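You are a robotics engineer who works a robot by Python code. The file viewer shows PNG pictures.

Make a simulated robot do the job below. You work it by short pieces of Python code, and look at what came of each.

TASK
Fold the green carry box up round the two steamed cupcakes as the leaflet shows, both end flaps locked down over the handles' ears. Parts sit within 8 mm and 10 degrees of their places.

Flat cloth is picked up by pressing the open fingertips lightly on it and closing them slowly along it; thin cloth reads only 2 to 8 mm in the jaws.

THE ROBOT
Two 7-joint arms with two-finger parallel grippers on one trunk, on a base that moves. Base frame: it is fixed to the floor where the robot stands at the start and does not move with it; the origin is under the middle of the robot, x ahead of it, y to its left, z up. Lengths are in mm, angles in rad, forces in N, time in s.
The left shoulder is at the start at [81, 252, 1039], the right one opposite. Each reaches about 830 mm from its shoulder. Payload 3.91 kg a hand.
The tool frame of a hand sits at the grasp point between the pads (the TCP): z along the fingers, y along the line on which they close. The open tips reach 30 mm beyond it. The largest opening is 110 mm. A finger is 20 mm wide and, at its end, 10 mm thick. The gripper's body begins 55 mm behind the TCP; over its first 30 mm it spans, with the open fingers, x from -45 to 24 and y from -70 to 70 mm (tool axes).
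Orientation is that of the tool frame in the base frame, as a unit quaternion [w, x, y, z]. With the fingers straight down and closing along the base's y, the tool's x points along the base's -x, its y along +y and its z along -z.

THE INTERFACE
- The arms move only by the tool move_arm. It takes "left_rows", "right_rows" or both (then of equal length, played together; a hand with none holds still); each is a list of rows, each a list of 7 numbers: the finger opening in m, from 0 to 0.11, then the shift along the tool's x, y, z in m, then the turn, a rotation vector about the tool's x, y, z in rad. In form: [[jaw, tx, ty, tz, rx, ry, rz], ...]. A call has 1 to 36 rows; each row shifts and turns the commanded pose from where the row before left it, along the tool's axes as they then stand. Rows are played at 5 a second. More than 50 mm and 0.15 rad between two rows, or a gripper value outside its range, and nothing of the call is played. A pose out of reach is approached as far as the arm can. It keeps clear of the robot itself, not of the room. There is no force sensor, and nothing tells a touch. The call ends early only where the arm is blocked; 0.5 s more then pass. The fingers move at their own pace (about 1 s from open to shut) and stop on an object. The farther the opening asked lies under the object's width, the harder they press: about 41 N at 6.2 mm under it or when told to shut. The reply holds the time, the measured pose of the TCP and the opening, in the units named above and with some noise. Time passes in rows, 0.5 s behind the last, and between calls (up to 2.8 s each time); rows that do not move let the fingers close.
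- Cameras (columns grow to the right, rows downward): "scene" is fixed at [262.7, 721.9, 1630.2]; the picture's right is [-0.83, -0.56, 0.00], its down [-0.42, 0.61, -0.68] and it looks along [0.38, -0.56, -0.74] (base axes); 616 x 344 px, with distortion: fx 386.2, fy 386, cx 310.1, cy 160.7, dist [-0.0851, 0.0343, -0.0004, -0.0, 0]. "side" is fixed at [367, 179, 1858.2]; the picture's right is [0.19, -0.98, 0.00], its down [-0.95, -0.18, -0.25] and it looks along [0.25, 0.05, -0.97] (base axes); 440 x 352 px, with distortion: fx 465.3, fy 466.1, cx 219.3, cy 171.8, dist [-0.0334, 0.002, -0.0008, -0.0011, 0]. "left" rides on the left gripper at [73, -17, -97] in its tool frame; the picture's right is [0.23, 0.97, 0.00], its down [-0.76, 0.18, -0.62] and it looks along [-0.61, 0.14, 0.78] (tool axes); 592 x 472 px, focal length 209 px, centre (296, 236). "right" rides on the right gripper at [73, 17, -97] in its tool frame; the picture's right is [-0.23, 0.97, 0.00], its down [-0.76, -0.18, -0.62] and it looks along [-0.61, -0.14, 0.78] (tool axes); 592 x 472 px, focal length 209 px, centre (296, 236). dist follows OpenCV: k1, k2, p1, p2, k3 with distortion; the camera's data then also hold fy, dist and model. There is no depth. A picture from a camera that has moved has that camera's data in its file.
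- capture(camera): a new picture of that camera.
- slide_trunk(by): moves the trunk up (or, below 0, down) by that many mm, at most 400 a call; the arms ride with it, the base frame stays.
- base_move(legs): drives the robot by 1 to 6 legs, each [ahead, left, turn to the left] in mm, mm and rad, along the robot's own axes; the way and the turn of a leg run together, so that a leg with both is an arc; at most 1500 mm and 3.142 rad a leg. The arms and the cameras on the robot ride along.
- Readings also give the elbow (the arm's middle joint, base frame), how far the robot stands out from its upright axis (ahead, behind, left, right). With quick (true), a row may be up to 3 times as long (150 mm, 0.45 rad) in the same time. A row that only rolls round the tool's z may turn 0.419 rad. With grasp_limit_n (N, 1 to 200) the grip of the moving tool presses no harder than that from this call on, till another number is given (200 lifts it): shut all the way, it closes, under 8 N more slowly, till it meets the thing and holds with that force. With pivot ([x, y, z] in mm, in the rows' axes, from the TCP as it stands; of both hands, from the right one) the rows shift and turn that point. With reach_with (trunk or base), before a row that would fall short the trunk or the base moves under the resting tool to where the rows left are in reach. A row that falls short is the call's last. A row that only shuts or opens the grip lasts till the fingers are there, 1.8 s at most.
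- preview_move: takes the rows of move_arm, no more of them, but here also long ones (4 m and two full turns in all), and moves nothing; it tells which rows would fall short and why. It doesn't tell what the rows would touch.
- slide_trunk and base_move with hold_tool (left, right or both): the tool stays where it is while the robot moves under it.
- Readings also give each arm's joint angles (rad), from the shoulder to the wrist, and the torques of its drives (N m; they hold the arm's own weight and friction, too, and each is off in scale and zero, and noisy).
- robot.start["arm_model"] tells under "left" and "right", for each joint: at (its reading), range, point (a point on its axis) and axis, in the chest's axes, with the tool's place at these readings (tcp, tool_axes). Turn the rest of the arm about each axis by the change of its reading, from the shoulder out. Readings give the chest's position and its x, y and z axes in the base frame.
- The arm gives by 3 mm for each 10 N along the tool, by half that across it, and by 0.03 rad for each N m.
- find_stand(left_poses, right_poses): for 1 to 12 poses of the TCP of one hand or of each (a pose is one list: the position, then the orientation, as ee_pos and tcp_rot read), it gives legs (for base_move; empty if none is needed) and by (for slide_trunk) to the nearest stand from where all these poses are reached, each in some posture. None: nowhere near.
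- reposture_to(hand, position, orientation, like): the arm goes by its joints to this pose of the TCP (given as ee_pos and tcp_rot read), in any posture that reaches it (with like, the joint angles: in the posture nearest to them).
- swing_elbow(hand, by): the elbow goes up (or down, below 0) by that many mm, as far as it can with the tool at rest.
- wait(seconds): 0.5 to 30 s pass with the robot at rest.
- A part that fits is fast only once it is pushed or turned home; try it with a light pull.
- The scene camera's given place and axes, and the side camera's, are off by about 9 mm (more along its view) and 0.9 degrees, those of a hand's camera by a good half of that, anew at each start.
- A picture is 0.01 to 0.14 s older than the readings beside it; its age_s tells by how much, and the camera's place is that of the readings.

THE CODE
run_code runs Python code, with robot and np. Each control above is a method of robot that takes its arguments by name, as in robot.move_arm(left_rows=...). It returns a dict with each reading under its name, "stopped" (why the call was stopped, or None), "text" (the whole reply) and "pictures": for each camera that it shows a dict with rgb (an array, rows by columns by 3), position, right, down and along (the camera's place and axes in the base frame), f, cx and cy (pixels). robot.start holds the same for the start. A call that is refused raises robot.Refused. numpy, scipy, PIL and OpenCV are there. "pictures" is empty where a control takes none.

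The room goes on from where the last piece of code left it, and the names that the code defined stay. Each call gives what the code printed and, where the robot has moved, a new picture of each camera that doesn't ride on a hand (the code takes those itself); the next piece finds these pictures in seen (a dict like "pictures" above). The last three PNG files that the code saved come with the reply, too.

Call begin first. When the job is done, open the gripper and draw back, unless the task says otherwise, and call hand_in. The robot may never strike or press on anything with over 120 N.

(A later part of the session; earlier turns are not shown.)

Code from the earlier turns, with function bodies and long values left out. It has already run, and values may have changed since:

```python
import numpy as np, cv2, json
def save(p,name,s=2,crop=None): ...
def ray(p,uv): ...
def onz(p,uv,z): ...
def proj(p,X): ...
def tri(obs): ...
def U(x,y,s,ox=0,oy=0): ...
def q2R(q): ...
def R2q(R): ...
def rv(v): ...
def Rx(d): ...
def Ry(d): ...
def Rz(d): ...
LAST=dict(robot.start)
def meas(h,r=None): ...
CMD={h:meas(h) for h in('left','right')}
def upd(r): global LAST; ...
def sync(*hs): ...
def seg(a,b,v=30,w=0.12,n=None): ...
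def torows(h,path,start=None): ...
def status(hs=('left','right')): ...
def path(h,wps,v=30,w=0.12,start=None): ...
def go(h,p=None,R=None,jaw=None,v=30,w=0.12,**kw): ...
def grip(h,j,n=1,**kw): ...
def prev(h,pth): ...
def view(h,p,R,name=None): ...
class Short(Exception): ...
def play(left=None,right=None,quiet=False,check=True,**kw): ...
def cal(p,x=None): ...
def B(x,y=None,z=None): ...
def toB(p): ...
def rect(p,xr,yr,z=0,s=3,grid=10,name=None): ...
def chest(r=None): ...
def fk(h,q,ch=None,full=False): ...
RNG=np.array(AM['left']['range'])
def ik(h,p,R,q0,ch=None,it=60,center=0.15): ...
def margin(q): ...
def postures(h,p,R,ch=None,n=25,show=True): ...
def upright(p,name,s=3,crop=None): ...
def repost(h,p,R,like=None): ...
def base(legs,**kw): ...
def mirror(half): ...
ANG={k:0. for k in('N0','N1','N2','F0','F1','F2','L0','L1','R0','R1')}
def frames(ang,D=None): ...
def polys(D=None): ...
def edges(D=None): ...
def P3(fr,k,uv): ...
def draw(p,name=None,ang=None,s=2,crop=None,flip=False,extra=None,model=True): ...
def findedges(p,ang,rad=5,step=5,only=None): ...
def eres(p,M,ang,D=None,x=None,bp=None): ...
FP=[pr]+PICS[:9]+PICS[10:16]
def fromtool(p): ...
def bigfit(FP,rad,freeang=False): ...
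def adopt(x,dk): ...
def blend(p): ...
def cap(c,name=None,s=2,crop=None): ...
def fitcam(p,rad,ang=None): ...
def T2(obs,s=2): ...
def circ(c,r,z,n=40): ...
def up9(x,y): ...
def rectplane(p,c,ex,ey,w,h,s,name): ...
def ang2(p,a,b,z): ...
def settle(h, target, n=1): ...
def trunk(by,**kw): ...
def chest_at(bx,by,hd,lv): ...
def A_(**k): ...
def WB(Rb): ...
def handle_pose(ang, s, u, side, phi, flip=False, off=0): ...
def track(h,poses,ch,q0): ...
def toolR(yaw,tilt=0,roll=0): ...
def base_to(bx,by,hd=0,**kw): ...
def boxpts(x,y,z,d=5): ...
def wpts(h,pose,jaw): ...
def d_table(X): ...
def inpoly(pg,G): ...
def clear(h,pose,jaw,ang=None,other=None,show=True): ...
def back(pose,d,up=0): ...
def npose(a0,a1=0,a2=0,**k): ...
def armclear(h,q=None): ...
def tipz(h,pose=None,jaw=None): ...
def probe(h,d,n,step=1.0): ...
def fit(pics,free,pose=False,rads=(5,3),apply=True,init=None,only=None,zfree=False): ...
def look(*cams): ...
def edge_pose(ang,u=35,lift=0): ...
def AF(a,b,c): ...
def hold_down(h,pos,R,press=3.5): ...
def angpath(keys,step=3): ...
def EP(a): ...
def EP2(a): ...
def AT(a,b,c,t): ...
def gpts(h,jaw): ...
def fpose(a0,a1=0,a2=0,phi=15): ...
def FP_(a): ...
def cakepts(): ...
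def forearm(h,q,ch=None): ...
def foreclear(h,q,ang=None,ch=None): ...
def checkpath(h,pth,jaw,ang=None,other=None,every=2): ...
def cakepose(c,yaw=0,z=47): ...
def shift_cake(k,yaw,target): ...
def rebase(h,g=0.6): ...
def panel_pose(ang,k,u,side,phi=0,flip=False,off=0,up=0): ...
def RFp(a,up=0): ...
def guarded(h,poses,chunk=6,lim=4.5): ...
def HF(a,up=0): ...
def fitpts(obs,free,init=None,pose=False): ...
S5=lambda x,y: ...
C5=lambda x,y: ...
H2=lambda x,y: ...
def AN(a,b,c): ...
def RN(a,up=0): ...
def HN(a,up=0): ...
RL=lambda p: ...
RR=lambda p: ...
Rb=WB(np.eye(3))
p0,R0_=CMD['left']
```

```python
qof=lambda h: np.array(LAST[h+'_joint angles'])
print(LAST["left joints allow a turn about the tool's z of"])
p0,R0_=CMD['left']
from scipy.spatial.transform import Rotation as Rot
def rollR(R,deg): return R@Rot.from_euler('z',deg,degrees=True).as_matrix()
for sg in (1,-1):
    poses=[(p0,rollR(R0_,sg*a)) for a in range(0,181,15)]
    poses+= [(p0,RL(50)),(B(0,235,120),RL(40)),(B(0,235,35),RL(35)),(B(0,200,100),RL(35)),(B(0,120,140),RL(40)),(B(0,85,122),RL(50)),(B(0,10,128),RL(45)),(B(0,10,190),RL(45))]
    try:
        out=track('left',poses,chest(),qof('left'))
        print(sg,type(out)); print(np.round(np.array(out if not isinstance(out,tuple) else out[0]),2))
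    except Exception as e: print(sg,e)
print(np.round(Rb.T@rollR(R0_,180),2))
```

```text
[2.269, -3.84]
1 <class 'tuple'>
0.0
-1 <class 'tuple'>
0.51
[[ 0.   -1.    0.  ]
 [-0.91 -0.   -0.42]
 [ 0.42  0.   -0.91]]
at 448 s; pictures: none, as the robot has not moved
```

```python
print(out[1:] if len(str(out))<2000 else type(out[1]))
wps=[(p0,rollR(R0_,-a),0.0) for a in (60,120,180)]+[(B(0,215,170),RL(50),0.0)]
play(left=path('left',wps,v=30,w=0.14))
status()
pl=cap('left'); draw(pl,'l.png',ANG,s=2)
```

```text
(np.float64(7.667003162367002e-13), array([[ 1.99,  0.8 , -1.28,  1.63,  1.84, -1.5 , -0.74],
       [ 2.01,  0.81, -1.31,  1.63,  1.86, -1.48, -0.48],
       [ 2.03,  0.81, -1.34,  1.63,  1.87, -1.47, -0.22],
       [ 2.05,  0.81, -1.37,  1.63,  1.88, -1.46,  0.04],
       [ 2.06,  0.81, -1.39,  1.63,  1.89, -1.45,  0.3 ],
       [ 2.08,  0.82, -1.4 ,  1.63,  1.9 , -1.44,  0.55],
       [ 2.09,  0.82, -1.42,  1.63,  1.91, -1.43,  0.81],
       [ 2.1 ,  0.82, -1.43,  1.63,  1.92, -1.43,  1.07],
       [ 2.1 ,  0.82, -1.44,  1.63,  1.92, -1.42,  1.33],
       [ 2.11,  0.82, -1.45,  1.63,  1.93, -1.42,  1.59],
       [ 2.12,  0.82, -1.46,  1.63,  1.93, -1.41,  1.85],
       [ 2.13,  0.82, -1.48,  1.63,  1.94, -1.4 ,  2.11],
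       [ 2.14,  0.82, -1.5 ,  1.63,  1.95, -1.39,  2.37],
       [ 2.01,  0.9 , -1.4 ,  1.62,  2.09, -1.27,  2.24],
       [ 1.74,  0.92, -1.32,  1.45,  2.2 , -1.18,  1.9 ],
       [ 1.52,  0.86, -1.24,  1.32,  2.23, -1.14,  1.69],
       [ 1.6 ,  0.86, -1.19,  1.45,  2.17, -1.14,  1.9 ],
       [ 1.74,  0.73, -1.26,  1.55,  2.01, -1.09,  2.19],
       [ 1.82,  0.62, -1.37,  1.54,  1.86, -1.11,  2.36],
       [ 1.81,  0.48, -1.36,  1.49,  1.84, -1.01,  2.42],
       [ 1.91,  0.48, -1.33,  1.5 ,  1.89, -1.09,  2.49]]))
left: pos [608.9 171.4 991.6] err [2.13 0.42 1.01] ang [-0.14 -0.02  0.13] open 1.0 q [ 1.91  0.87 -1.37  1.52  2.07 -1.26  2.13] elbow [ 269.9  351.3 1111.7]
left: pos [608.9 171.4 991.6] err [2.13 0.42 1.01] ang [-0.14 -0.02  0.13] open 1.0 q [ 1.91  0.87 -1.37  1.52  2.07 -1.26  2.13] elbow [ 269.9  351.3 1111.7]
right: pos [ 677.7 -184.7  986.3] err [-1.73  1.07 -0.98] ang [-0.19 -0.12  0.01] open 39.7 q [ 1.48  0.98 -1.13  1.76 -0.68  0.83 -1.54] elbow [ 548.4 -614.9 1036.7]
pic 138 left
at 453 s; pictures: scene, side, l.png
```

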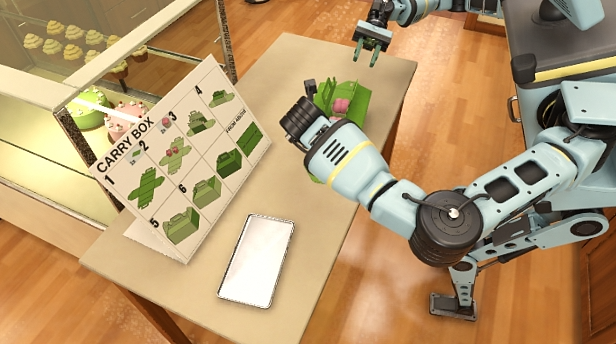

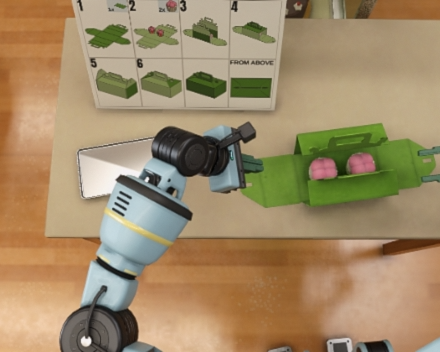

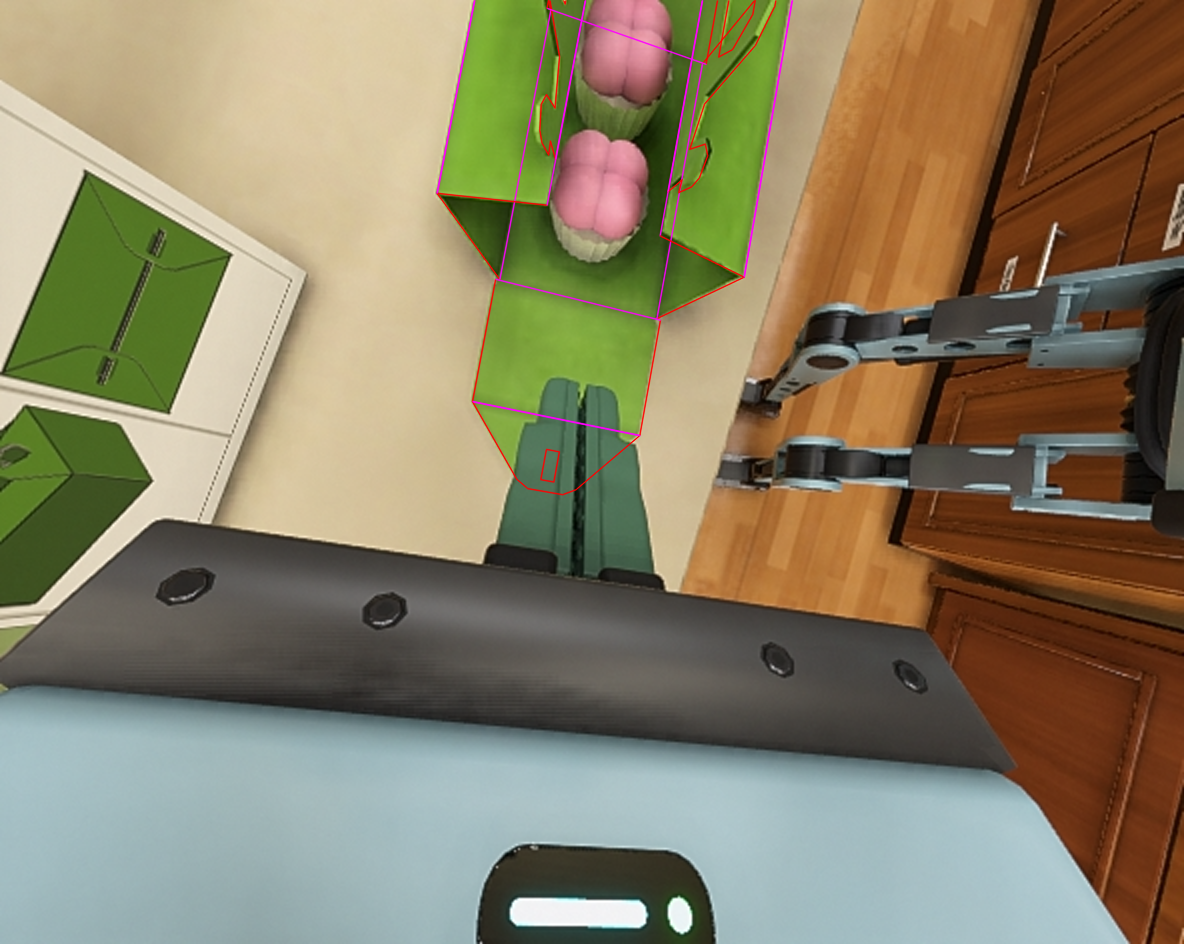

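```python
HOLD={'right':(B(0,-8,128),RR(45)),'left':(B(0,8,128),RL(45))}
pre=(B(0,-8,134),RR(45))
print(clear('right',pre,0.11,ANG,other=(CMD['left'],0)))
grip('right',0.11,2)
wps=[(B(0,-90,205),RR(45),0.11),(B(0,-45,185),RR(45),0.11)]
play(right=path('right',wps,v=20))
rebase('right')
status()
pr=cap('right'); draw(pr,'r.png',ANG,s=2)
```

```text
{'tabF': 107, 'tabB': 142, 'leaf': 177, 'cake': 67, 'F:N2': 12, 'F:F2': 13, 'hand': 177}
{'tabF': 107.00881063099926, 'tabB': 142.36414969032657, 'leaf': np.float64(176.65670549324616), 'cake': np.float64(67.01959237857118), 'F:N2': np.float64(12.07375652703247), 'F:F2': np.float64(13.331367227106751), 'hand': np.float64(176.9195520166588)}
right: pos [ 677.6 -184.9  986.4] err [-1.83  0.87 -0.88] ang [-0.11 -0.07 -0.16] open 109.5 q [ 1.48  0.98 -1.13  1.76 -0.68  0.83 -1.54] elbow [ 546.  -613.5 1035.5]
right: pos [ 689.3  -75.9 1006.2] err [-0.65 -0.55  0.61] ang [ 0.    0.28 -0.4 ] open 109.5 q [ 1.99  0.61 -1.48  1.56 -1.11  1.01 -0.74] elbow [ 617.7 -490.1 1121.5]
left: pos [608.8 171.3 992.1] err [2.03 0.32 1.51] ang [-0.07  0.01 -0.04] open 1.0 q [ 1.92  0.87 -1.38  1.52  2.06 -1.26  2.13] elbow [ 269.9  351.3 1111.7]
right: pos [ 689.3  -75.9 1006.2] err [-0.26 -0.22  0.24] ang [ 0.    0.28 -0.4 ] open 109.5 q [ 1.99  0.61 -1.48  1.56 -1.11  1.01 -0.74] elbow [ 617.7 -490.1 1121.5]
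pic 139 right
at 457 s; pictures: scene, side, r.png
```

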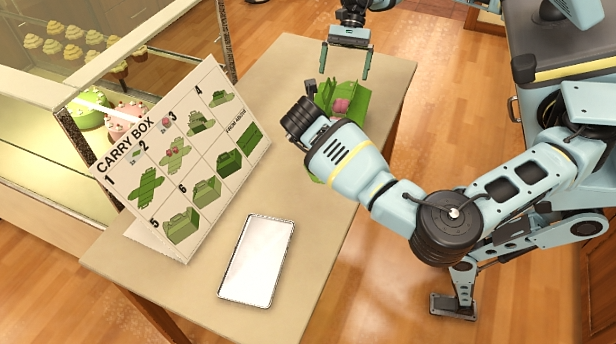

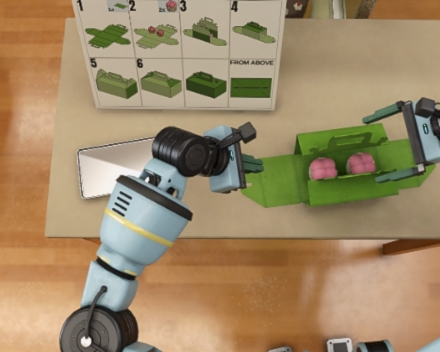

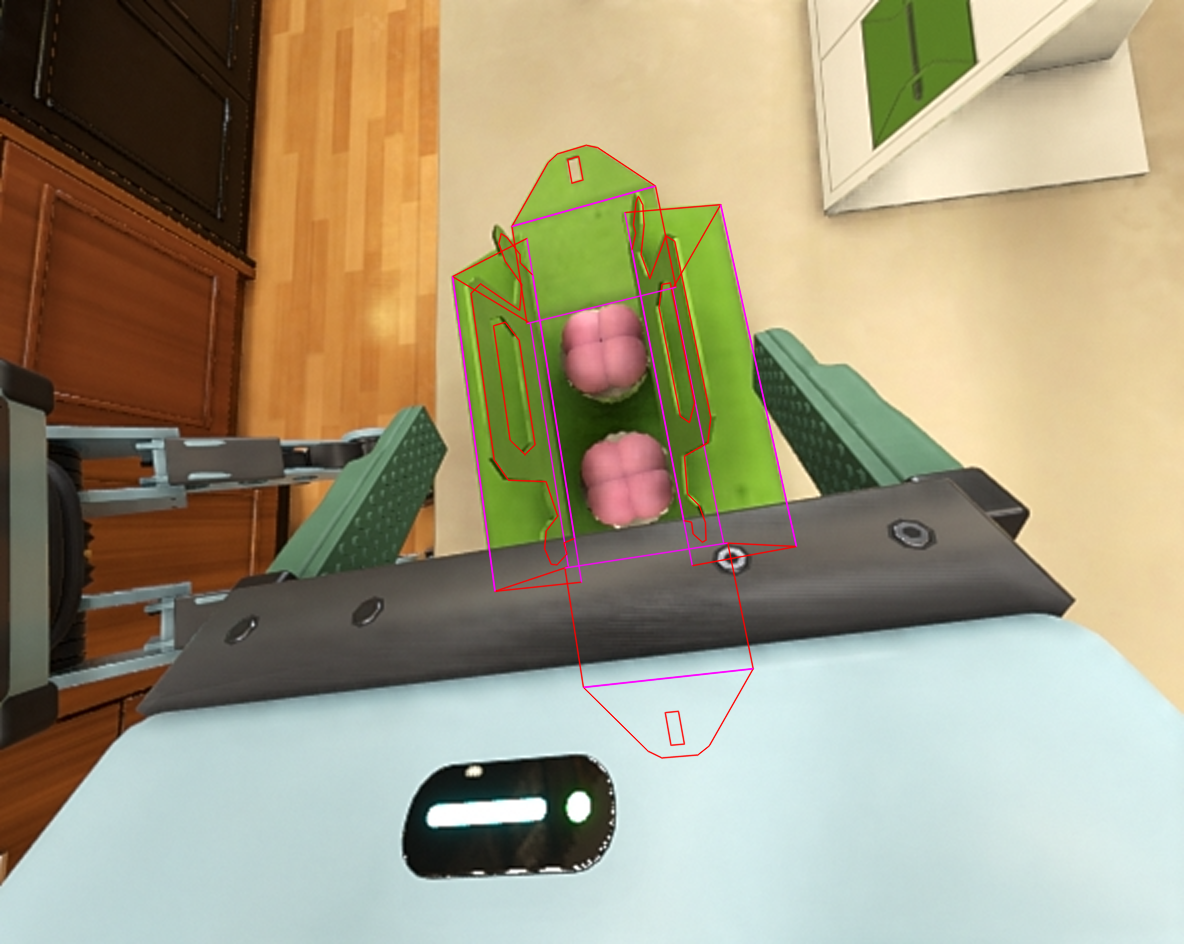

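```python
print(clear('left',(B(0,180,115),RL(20)),0,ANG))
play(left=path('left',[(B(0,180,115),RL(20),0.0)],v=25))
play(right=path('right',[(pre[0],pre[1],0.11)],v=15))
rebase('right')
p=CMD['right'][0]
seq=[(p-np.array([0,0,dz]),RR(45),j) for dz,j in [(0,0.095),(0,0.085),(0.5,0.075),(1,0.065),(2,0.055),(3,0.045)]]
play(right=seq)
pl=cap('left'); pr=cap('right')
draw(pl,'l.png',ANG,s=2,model=False); draw(pr,'r.png',ANG,s=2,model=False)
```

```text
{'tabF': 97, 'tabB': 93, 'leaf': 158, 'cake': 96}
{'tabF': 96.63555137083198, 'tabB': 92.8180218260071, 'leaf': np.float64(157.95962871928978), 'cake': np.float64(96.43750638869017)}
left: pos [619.3 137.9 936.9] err [1.33 0.08 1.31] ang [ 0.12 -0.33 -0.14] open 1.0 q [ 1.55  0.84 -1.2   1.41  2.46 -1.07  1.69] elbow [ 255.5  335.1 1028.2]
right: pos [678.3 -40.4 952.8] err [ 0.19 -0.1  -1.79] ang [ 0.    0.28 -0.4 ] open 109.5 q [ 1.92  0.52 -1.53  1.51 -1.18  0.91 -0.74] elbow [ 615.8 -454.6 1098.6]
right: pos [680.  -41.9 949.2] err [ 1.77 -1.54 -1.32] ang [ 0.02  0.4  -0.26] open 44.8 q [ 1.91  0.52 -1.53  1.51 -1.18  0.91 -0.75] elbow [ 620.7 -457.7 1096.4]
pic 140 left
pic 141 right
at 463 s; pictures: scene, side, l.png, r.png
```

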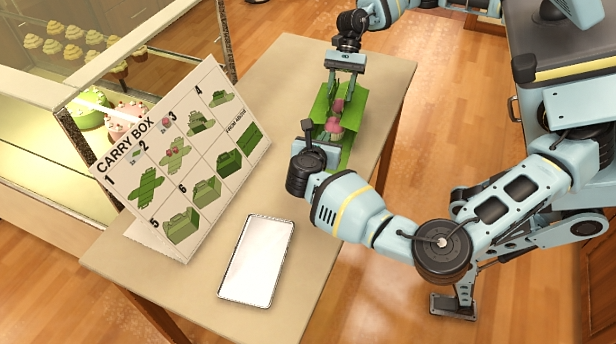

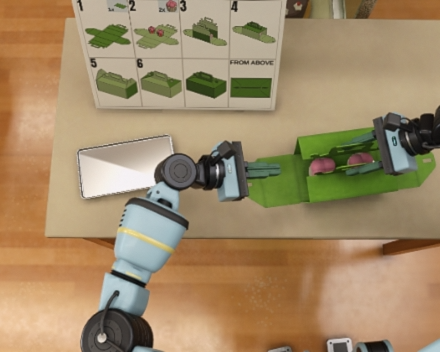

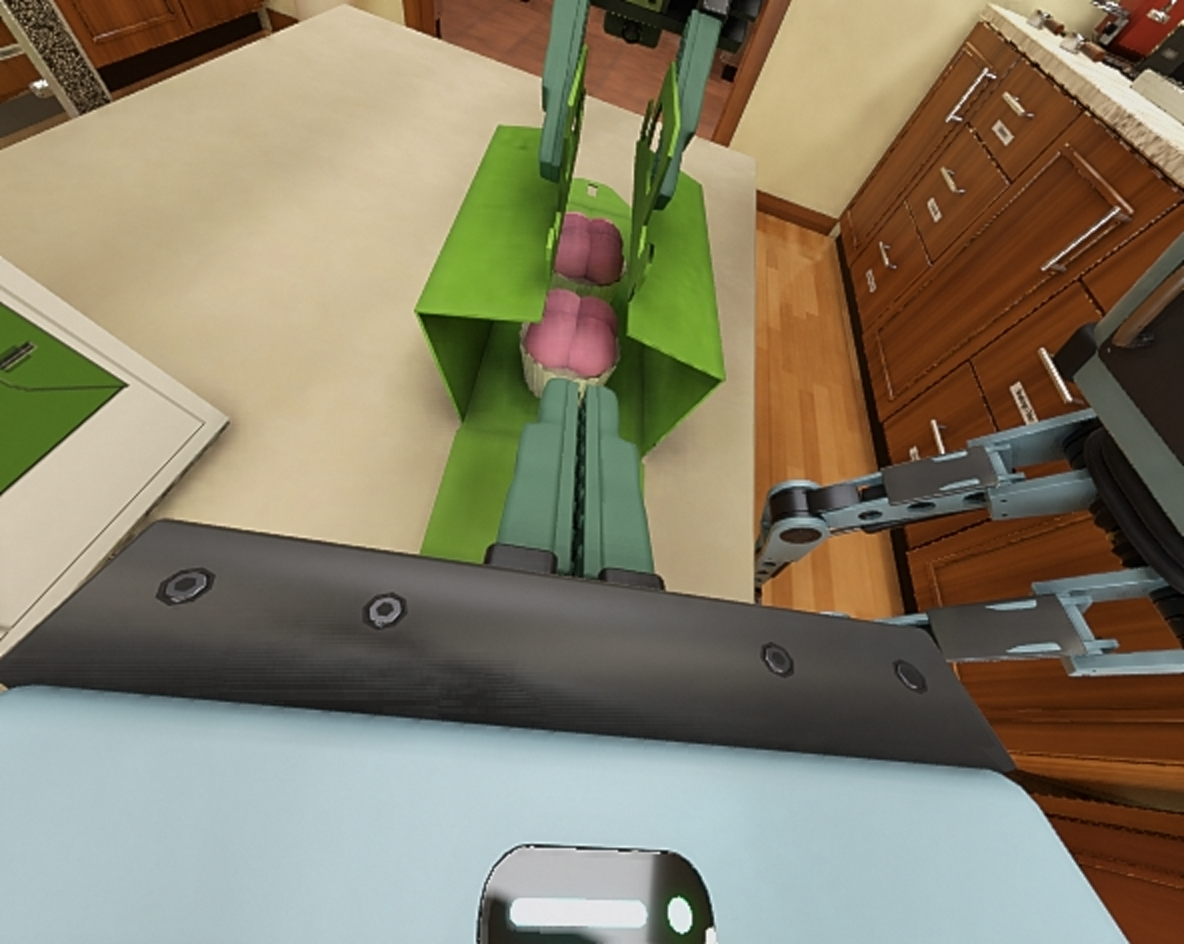

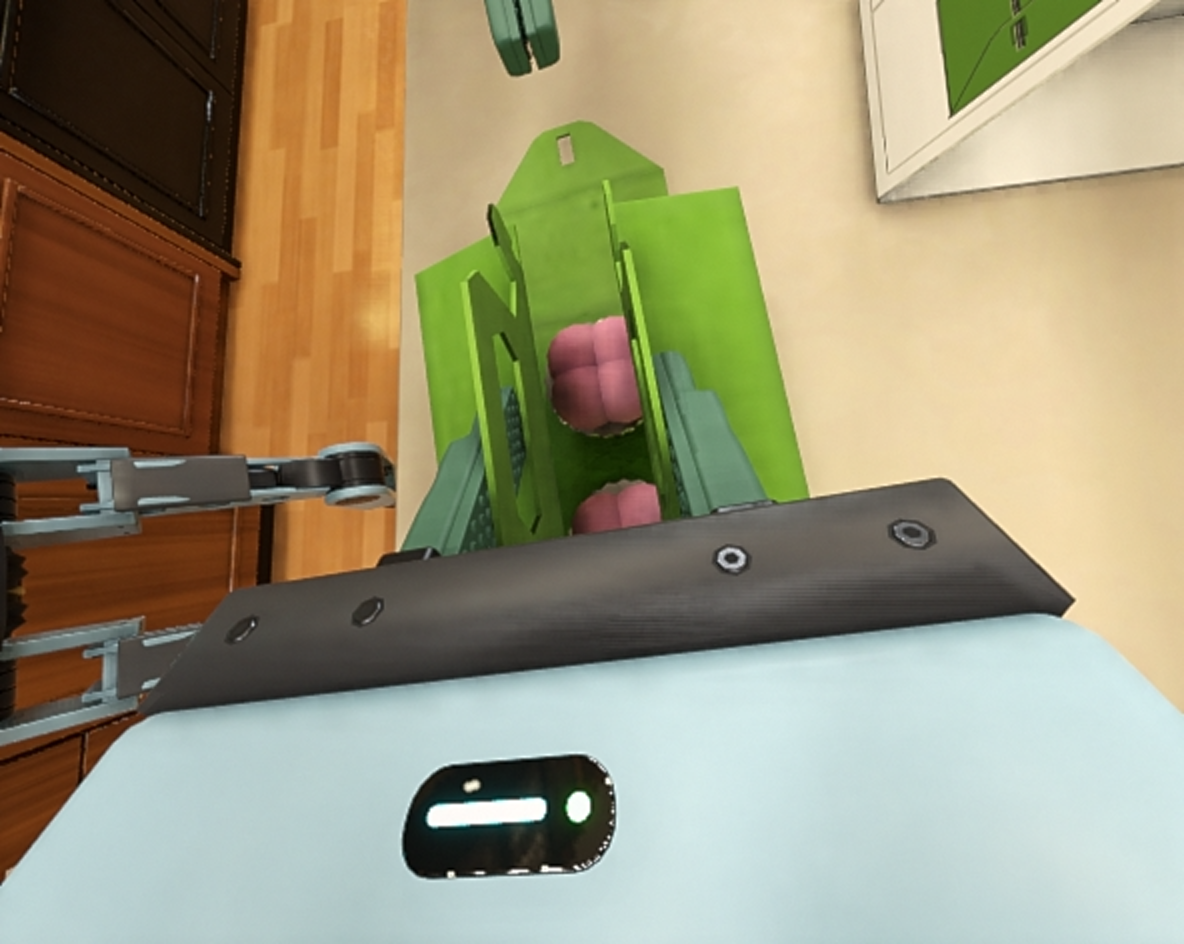

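```python
p=CMD['right'][0]
seq=[(p-np.array([0,0,dz]),RR(45),j) for dz,j in [(0.5,0.038),(1,0.031),(1.5,0.024),(2,0.017),(2.5,0.011),(3,0.007)]]
play(right=seq)
status()
ANG.update(N0=89,N1=90,N2=-89,F0=89,F1=90,F2=-89)
pl=cap('left'); pr=cap('right')
draw(pl,'l.png',ANG,s=5,crop=(190,0,400,260)); draw(pr,'r.png',ANG,s=4,crop=(180,40,420,290))
```

```text
right: pos [678.  -41.7 947.5] err [-0.23 -1.34 -0.02] ang [ 0.02  0.4  -0.26] open 7.1 q [ 1.91  0.52 -1.53  1.51 -1.18  0.9  -0.75] elbow [ 618.8 -458.8 1094.9]
left: pos [619.1 138.2 936.8] err [1.13 0.38 1.21] ang [ 0.29 -0.25 -0.07] open 1.0 q [ 1.55  0.84 -1.2   1.41  2.46 -1.07  1.7 ] elbow [ 255.3  334.8 1030.7]
right: pos [678.  -41.7 947.5] err [-0.23 -1.34 -0.02] ang [ 0.02  0.4  -0.26] open 7.1 q [ 1.91  0.52 -1.53  1.51 -1.18  0.9  -0.75] elbow [ 618.8 -458.8 1094.9]
pic 142 left
pic 143 right
at 471 s; pictures: scene, side, l.png, r.png
```

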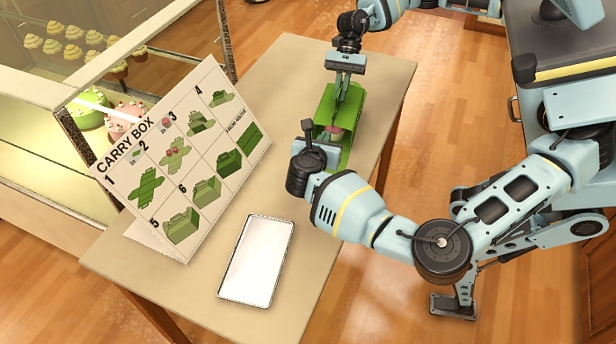

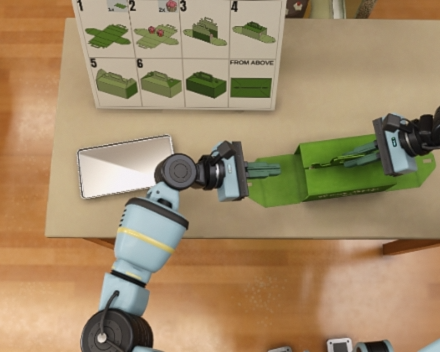

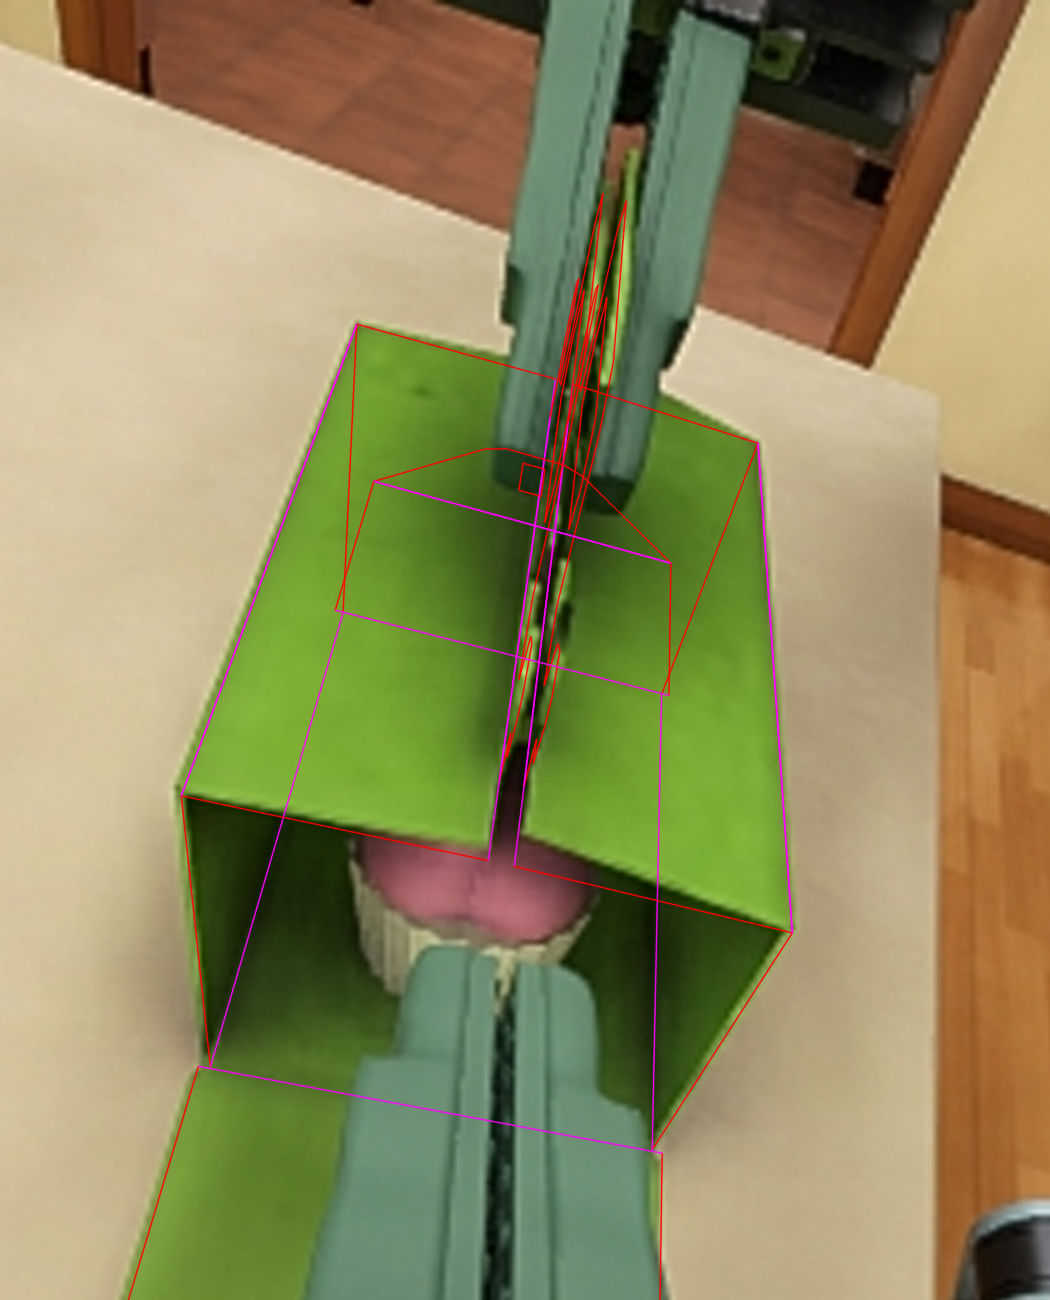

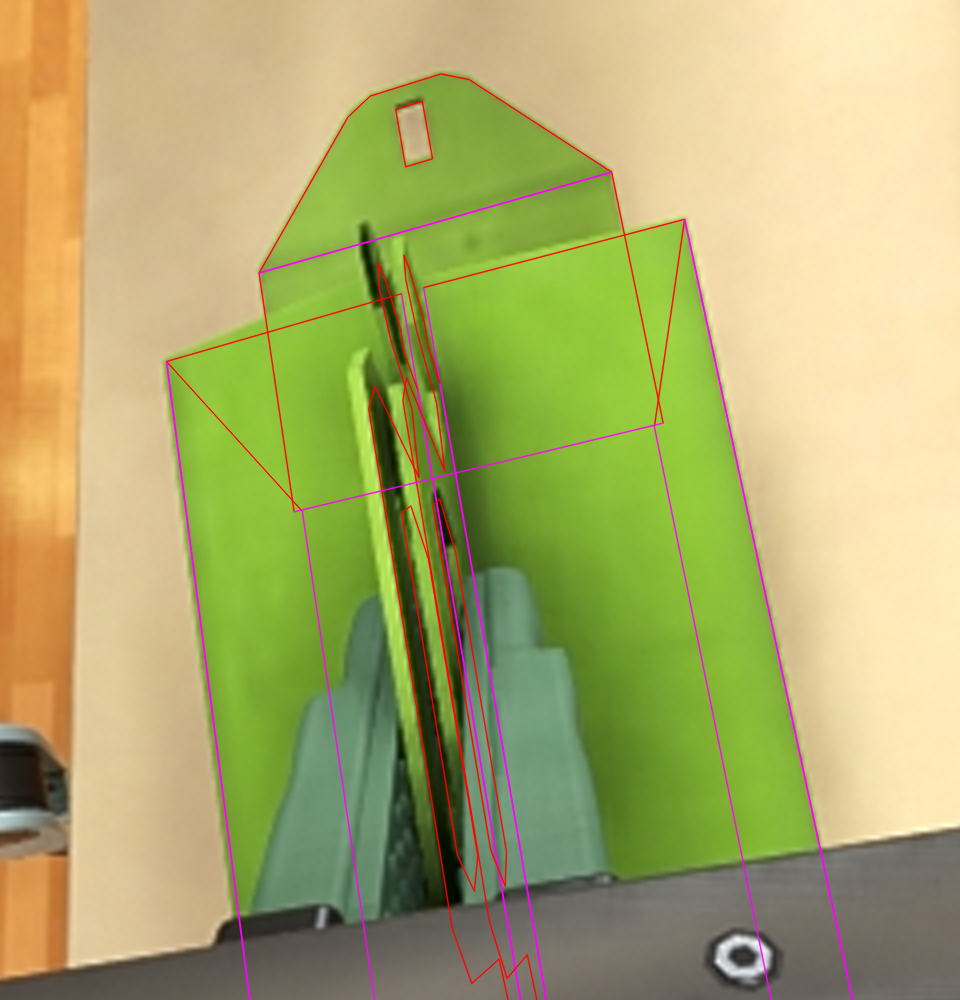

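```python
def tip_pose(h,y,z,p,corner=-1,x=0):
    # pose whose fingertip corner (tool x = corner*10) is at outward distance y, height z; pitch p
    R=(RL if h=='left' else RR)(p); sg=1 if h=='left' else -1
    return B(x,sg*y,z)-R[:,2]*30-R[:,0]*10*corner, R
Plev=tip_pose('left',72,82,50)
print(toB(Plev[0]))
print(clear('left',Plev,0.024,ANG,other=(CMD['right'],0.007)))
wps=[(B(0,160,150),RL(35),0.024),(*tip_pose('left',85,118,50),0.024),(*tip_pose('left',72,96,50),0.024)]
play(left=path('left',wps,v=20))
rebase('left')
pl=cap('left'); pr=cap('right')
draw(pl,'l.png',ANG,s=4,crop=(170,40,420,290)); draw(pr,'r.png',ANG,s=4,crop=(180,40,420,290))
```

```text
[  0.    83.62 111.41]
{'tabF': 83, 'tabB': 126, 'leaf': 158, 'cake': 29, 'F:N1': 0, 'F:N2': 10, 'F:F1': 0, 'F:F2': 10, 'hand': 41}
{'tabF': 83.29308187846117, 'tabB': 125.90929320454539, 'leaf': np.float64(157.76302130965672), 'cake': np.float64(28.52749554708042), 'F:N1': np.float64(0.23269114835713342), 'F:N2': np.float64(9.578056999959834), 'F:F1': np.float64(0.23269114835713303), 'F:F2': np.float64(9.57805699995972), 'hand': np.float64(40.66548025500449)}
left: pos [649.8  46.7 947.6] err [1.   0.19 1.6 ] ang [ 0.21  0.08 -0.23] open 24.2 q [ 1.93  0.63 -1.52  1.54  1.97 -1.03  2.32] elbow [ 338.3  303.5 1104.2]
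pic 144 left
pic 145 right
at 474 s; pictures: scene, side, l.png, r.png
```

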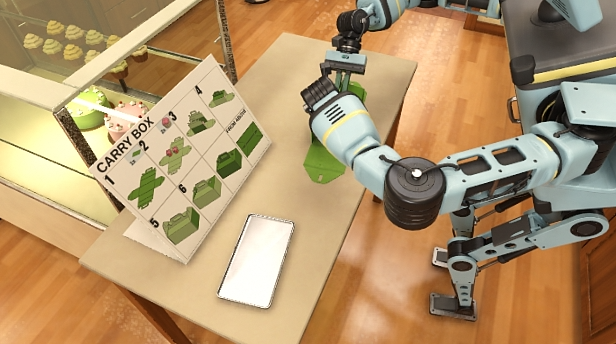

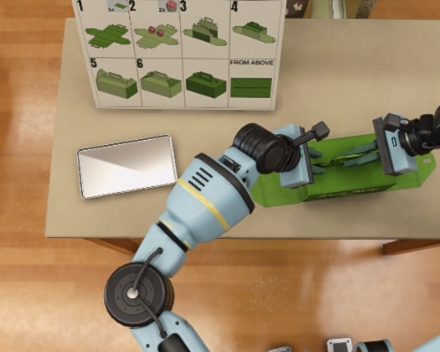

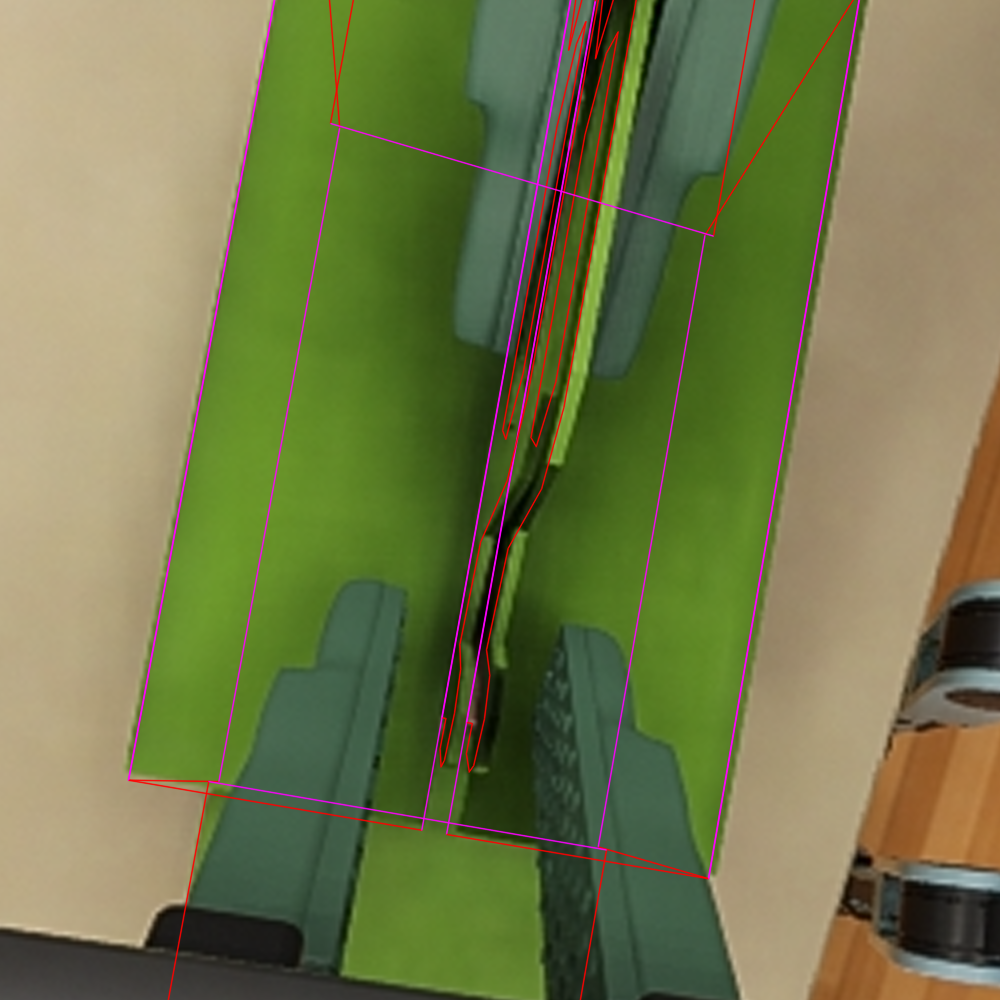

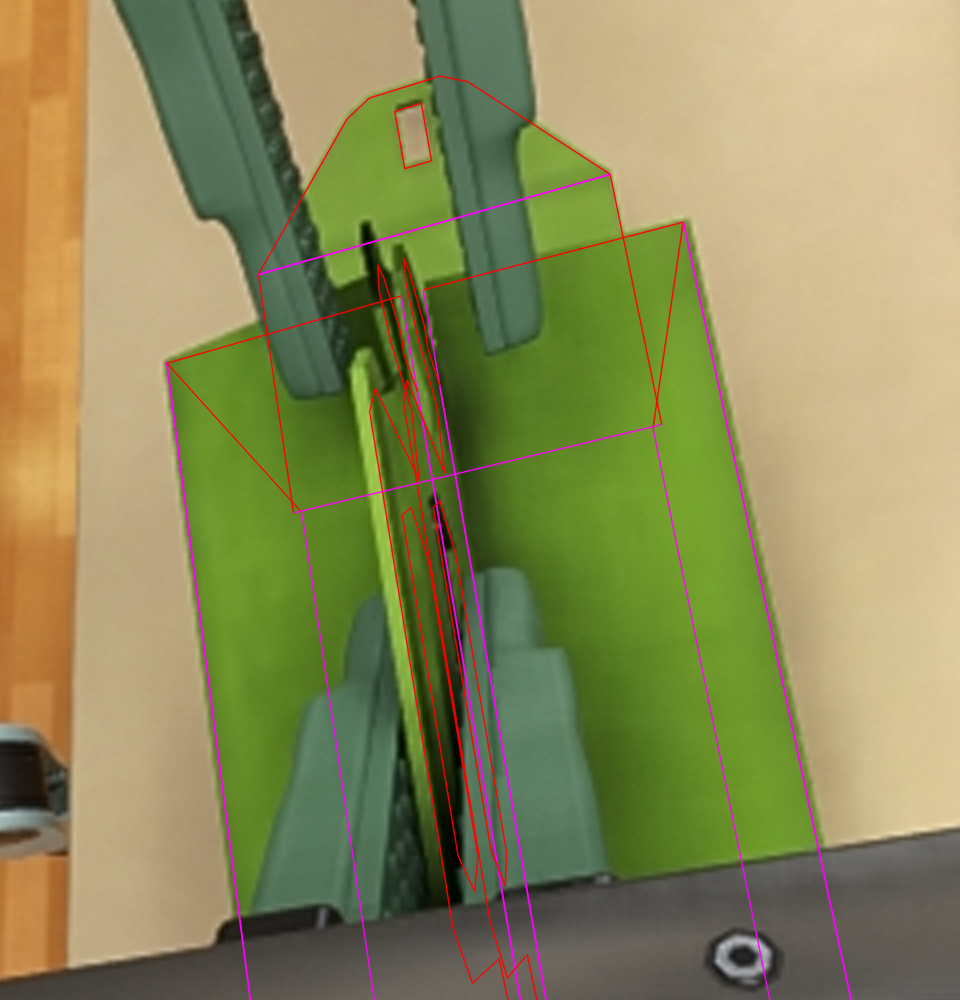

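```python
play(left=path('left',[(*tip_pose('left',72,81,50),0.024)],v=4))
print(toB(meas('left')[0]), toB(tip_pose('left',72,81,50)[0]))
rebase('left')
print(toB(meas('left')[0]))
pr=cap('right'); draw(pr,'r0.png',ANG,s=4,crop=(180,40,420,290))
grip('right',0.0,3,grasp_limit_n=30)
play(left=path('left',[(*tip_pose('left',85,118,50),0.024),(B(0,160,150),RL(35),0.024),(B(0,175,105),RL(15),0.024)],v=20))
ANG.update(N0=90,N1=90,N2=-90,F0=90,F1=90,F2=-90)
status()
pl=cap('left'); pr=cap('right')
draw(pl,'l.png',ANG,s=5,crop=(190,0,400,260)); draw(pr,'r.png',ANG,s=4,crop=(180,40,420,290))
```

```text
left: pos [648.9  46.1 931.7] err [ 0.1  -0.41  0.7 ] ang [ 0.04  0.02 -0.3 ] open 24.2 q [ 1.9   0.63 -1.52  1.54  1.95 -1.01  2.31] elbow [ 333.2  304.4 1092.2]
[ -0.04  83.2  111.11] [  0.    83.62 110.41]
[ -0.04  83.2  111.11]
pic 146 right
right: pos [679.  -40.2 947.3] err [ 0.77  0.16 -0.22] ang [-0.11  0.25  0.05] open 3.9 q [ 1.93  0.52 -1.55  1.51 -1.16  0.89 -0.76] elbow [ 618.7 -461.3 1100.6]
left: pos [617.2 133.7 925.9] err [-2.37  0.61  0.31] ang [ 0.09 -0.07  0.07] open 24.2 q [ 1.48  0.82 -1.16  1.39  2.52 -1.07  1.62] elbow [ 253.1  335.9 1010. ]
left: pos [617.2 133.7 925.9] err [-2.37  0.61  0.31] ang [ 0.09 -0.07  0.07] open 24.2 q [ 1.48  0.82 -1.16  1.39  2.52 -1.07  1.62] elbow [ 253.1  335.9 1010. ]
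right: pos [679.1 -40.4 947.6] err [ 0.87 -0.04  0.08] ang [-0.04  0.25 -0.13] open 3.9 q [ 1.93  0.52 -1.55  1.51 -1.16  0.89 -0.76] elbow [ 618.7 -461.3 1100.6]
pic 147 left
pic 148 right
at 478 s; pictures: scene, side, r0.png, l.png, r.png
```

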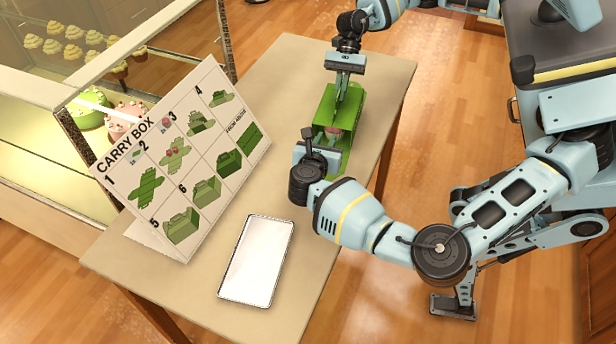

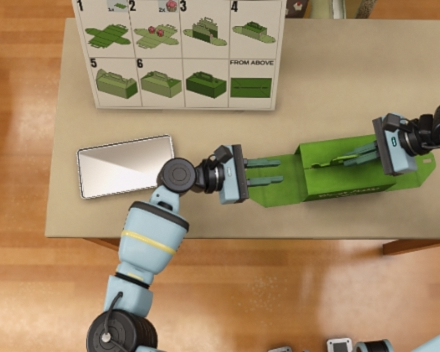

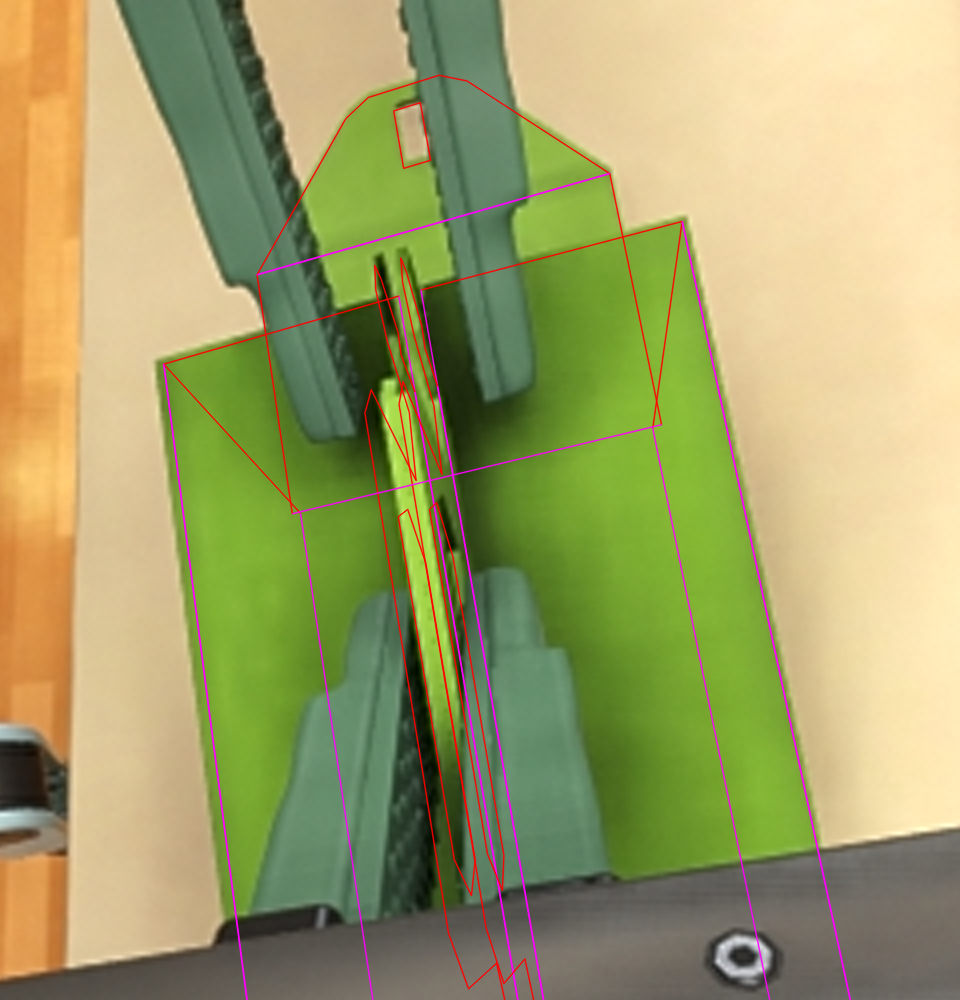

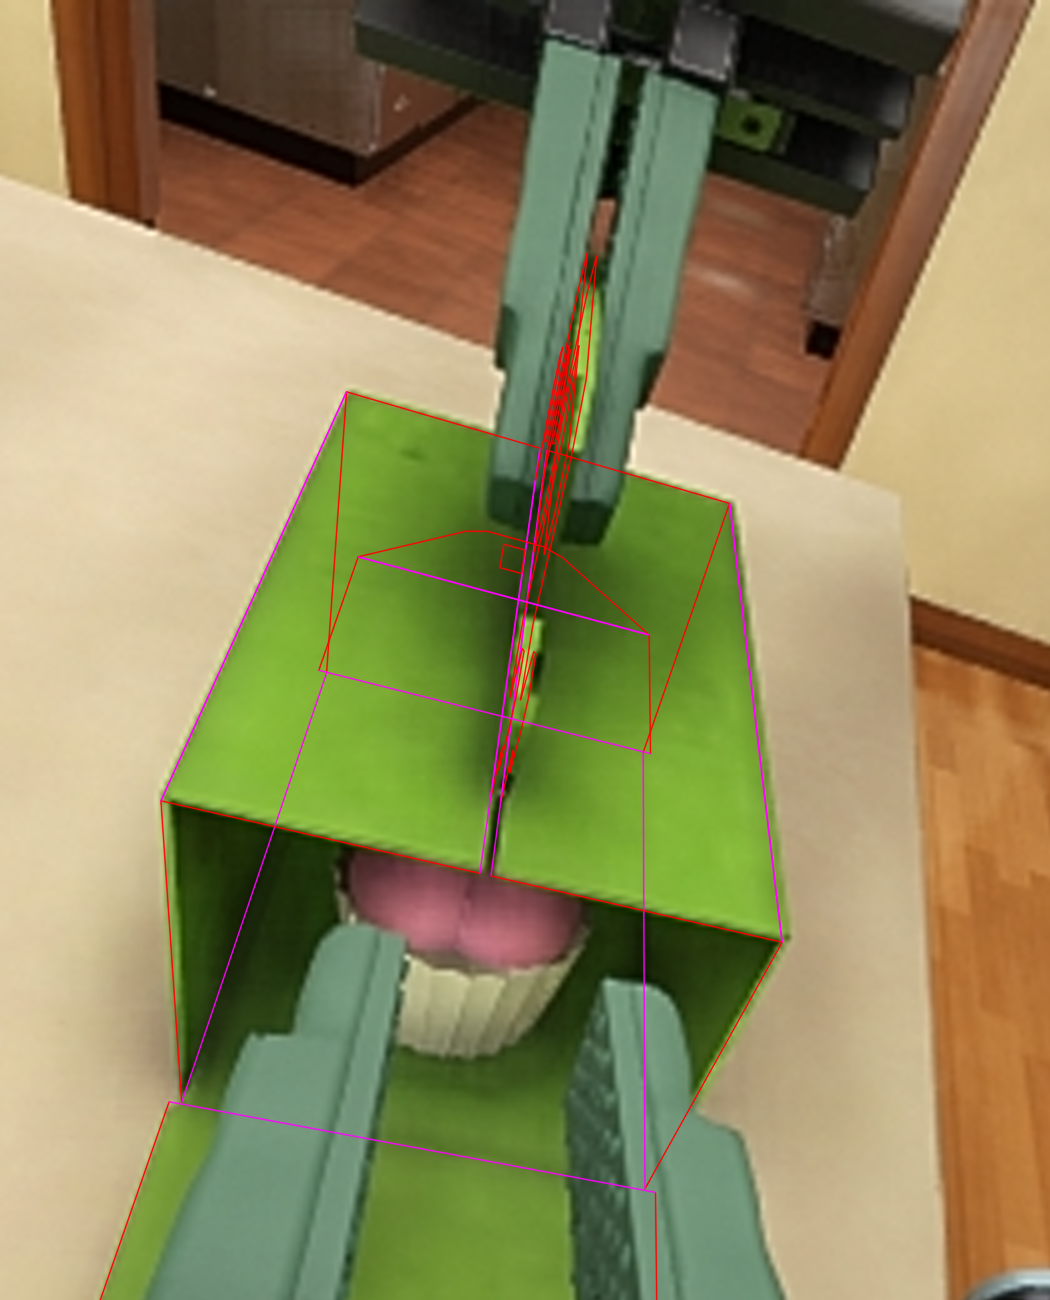

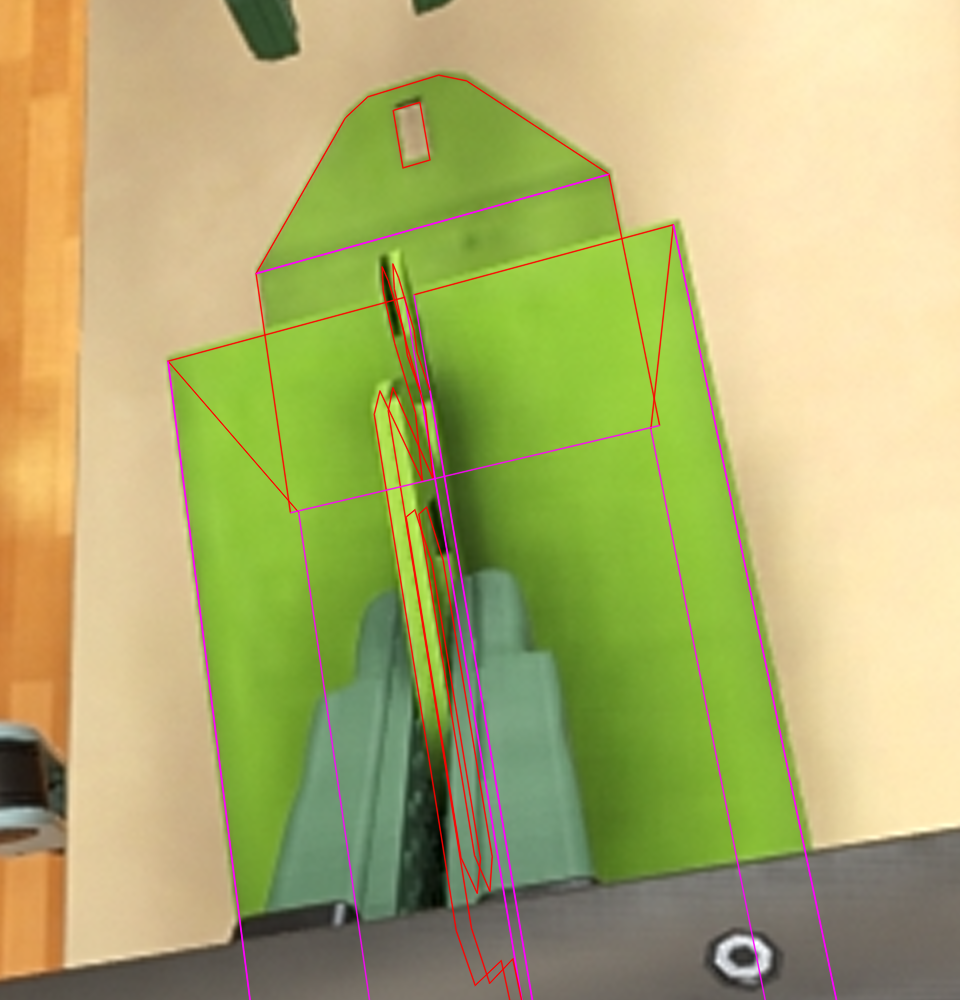

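```python
HZ=CMD['right']
Pl=tip_pose('left',252,20.5,35,corner=1)
print(toB(Pl[0])); clear('left',Pl,0.008,ANG)
print(track('left',[(B(0,260,110),RL(30)),Pl,tip_pose('left',211,20.5,35,corner=1)],chest(),qof('left'))[0])
play(left=path('left',[(B(0,270,105),RL(30),0.008),(Pl[0]+[0,0,20],Pl[1],0.008)],v=20))
rebase('left')
play(left=path('left',[(Pl[0],Pl[1],0.008)],v=6))
print(toB(meas('left')[0]))
play(right=path('right',[(HZ[0]+[0,0,25],HZ[1],0.0)],v=3))
pl=cap('left'); pr=cap('right')
draw(pl,'l.png',ANG,s=3,crop=(130,0,460,300)); draw(pr,'r.png',ANG,s=3,crop=(130,0,460,300))
```

```text
[  0.   282.31  29.52]
{'tabF': 5, 'tabB': 25, 'leaf': 142, 'cake': 177}
0.6215968840509944
left: pos [584.  235.9 869. ] err [-1.24  1.14 -1.11] ang [ 0.16 -0.07  0.01] open 7.7 q [ 1.55  0.92 -1.25  1.27  2.29 -1.22  1.61] elbow [ 232.8  349.6 1035.8]
left: pos [586.2 235.3 850.1] err [ 0.96  0.54 -0.01] ang [-0.04 -0.25  0.1 ] open 7.7 q [ 1.54  0.9  -1.29  1.23  2.32 -1.2   1.56] elbow [ 236.9  345.9 1028.7]
[  1.08 282.52  29.51]
right: pos [679.2 -40.5 972.9] err [ 0.97 -0.14  0.38] ang [-0.04  0.25 -0.13] open 3.9 q [ 1.97  0.52 -1.53  1.52 -1.14  0.93 -0.73] elbow [ 621.1 -459.  1111.7]
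pic 149 left
pic 150 right
at 484 s; pictures: scene, side, l.png, r.png
```

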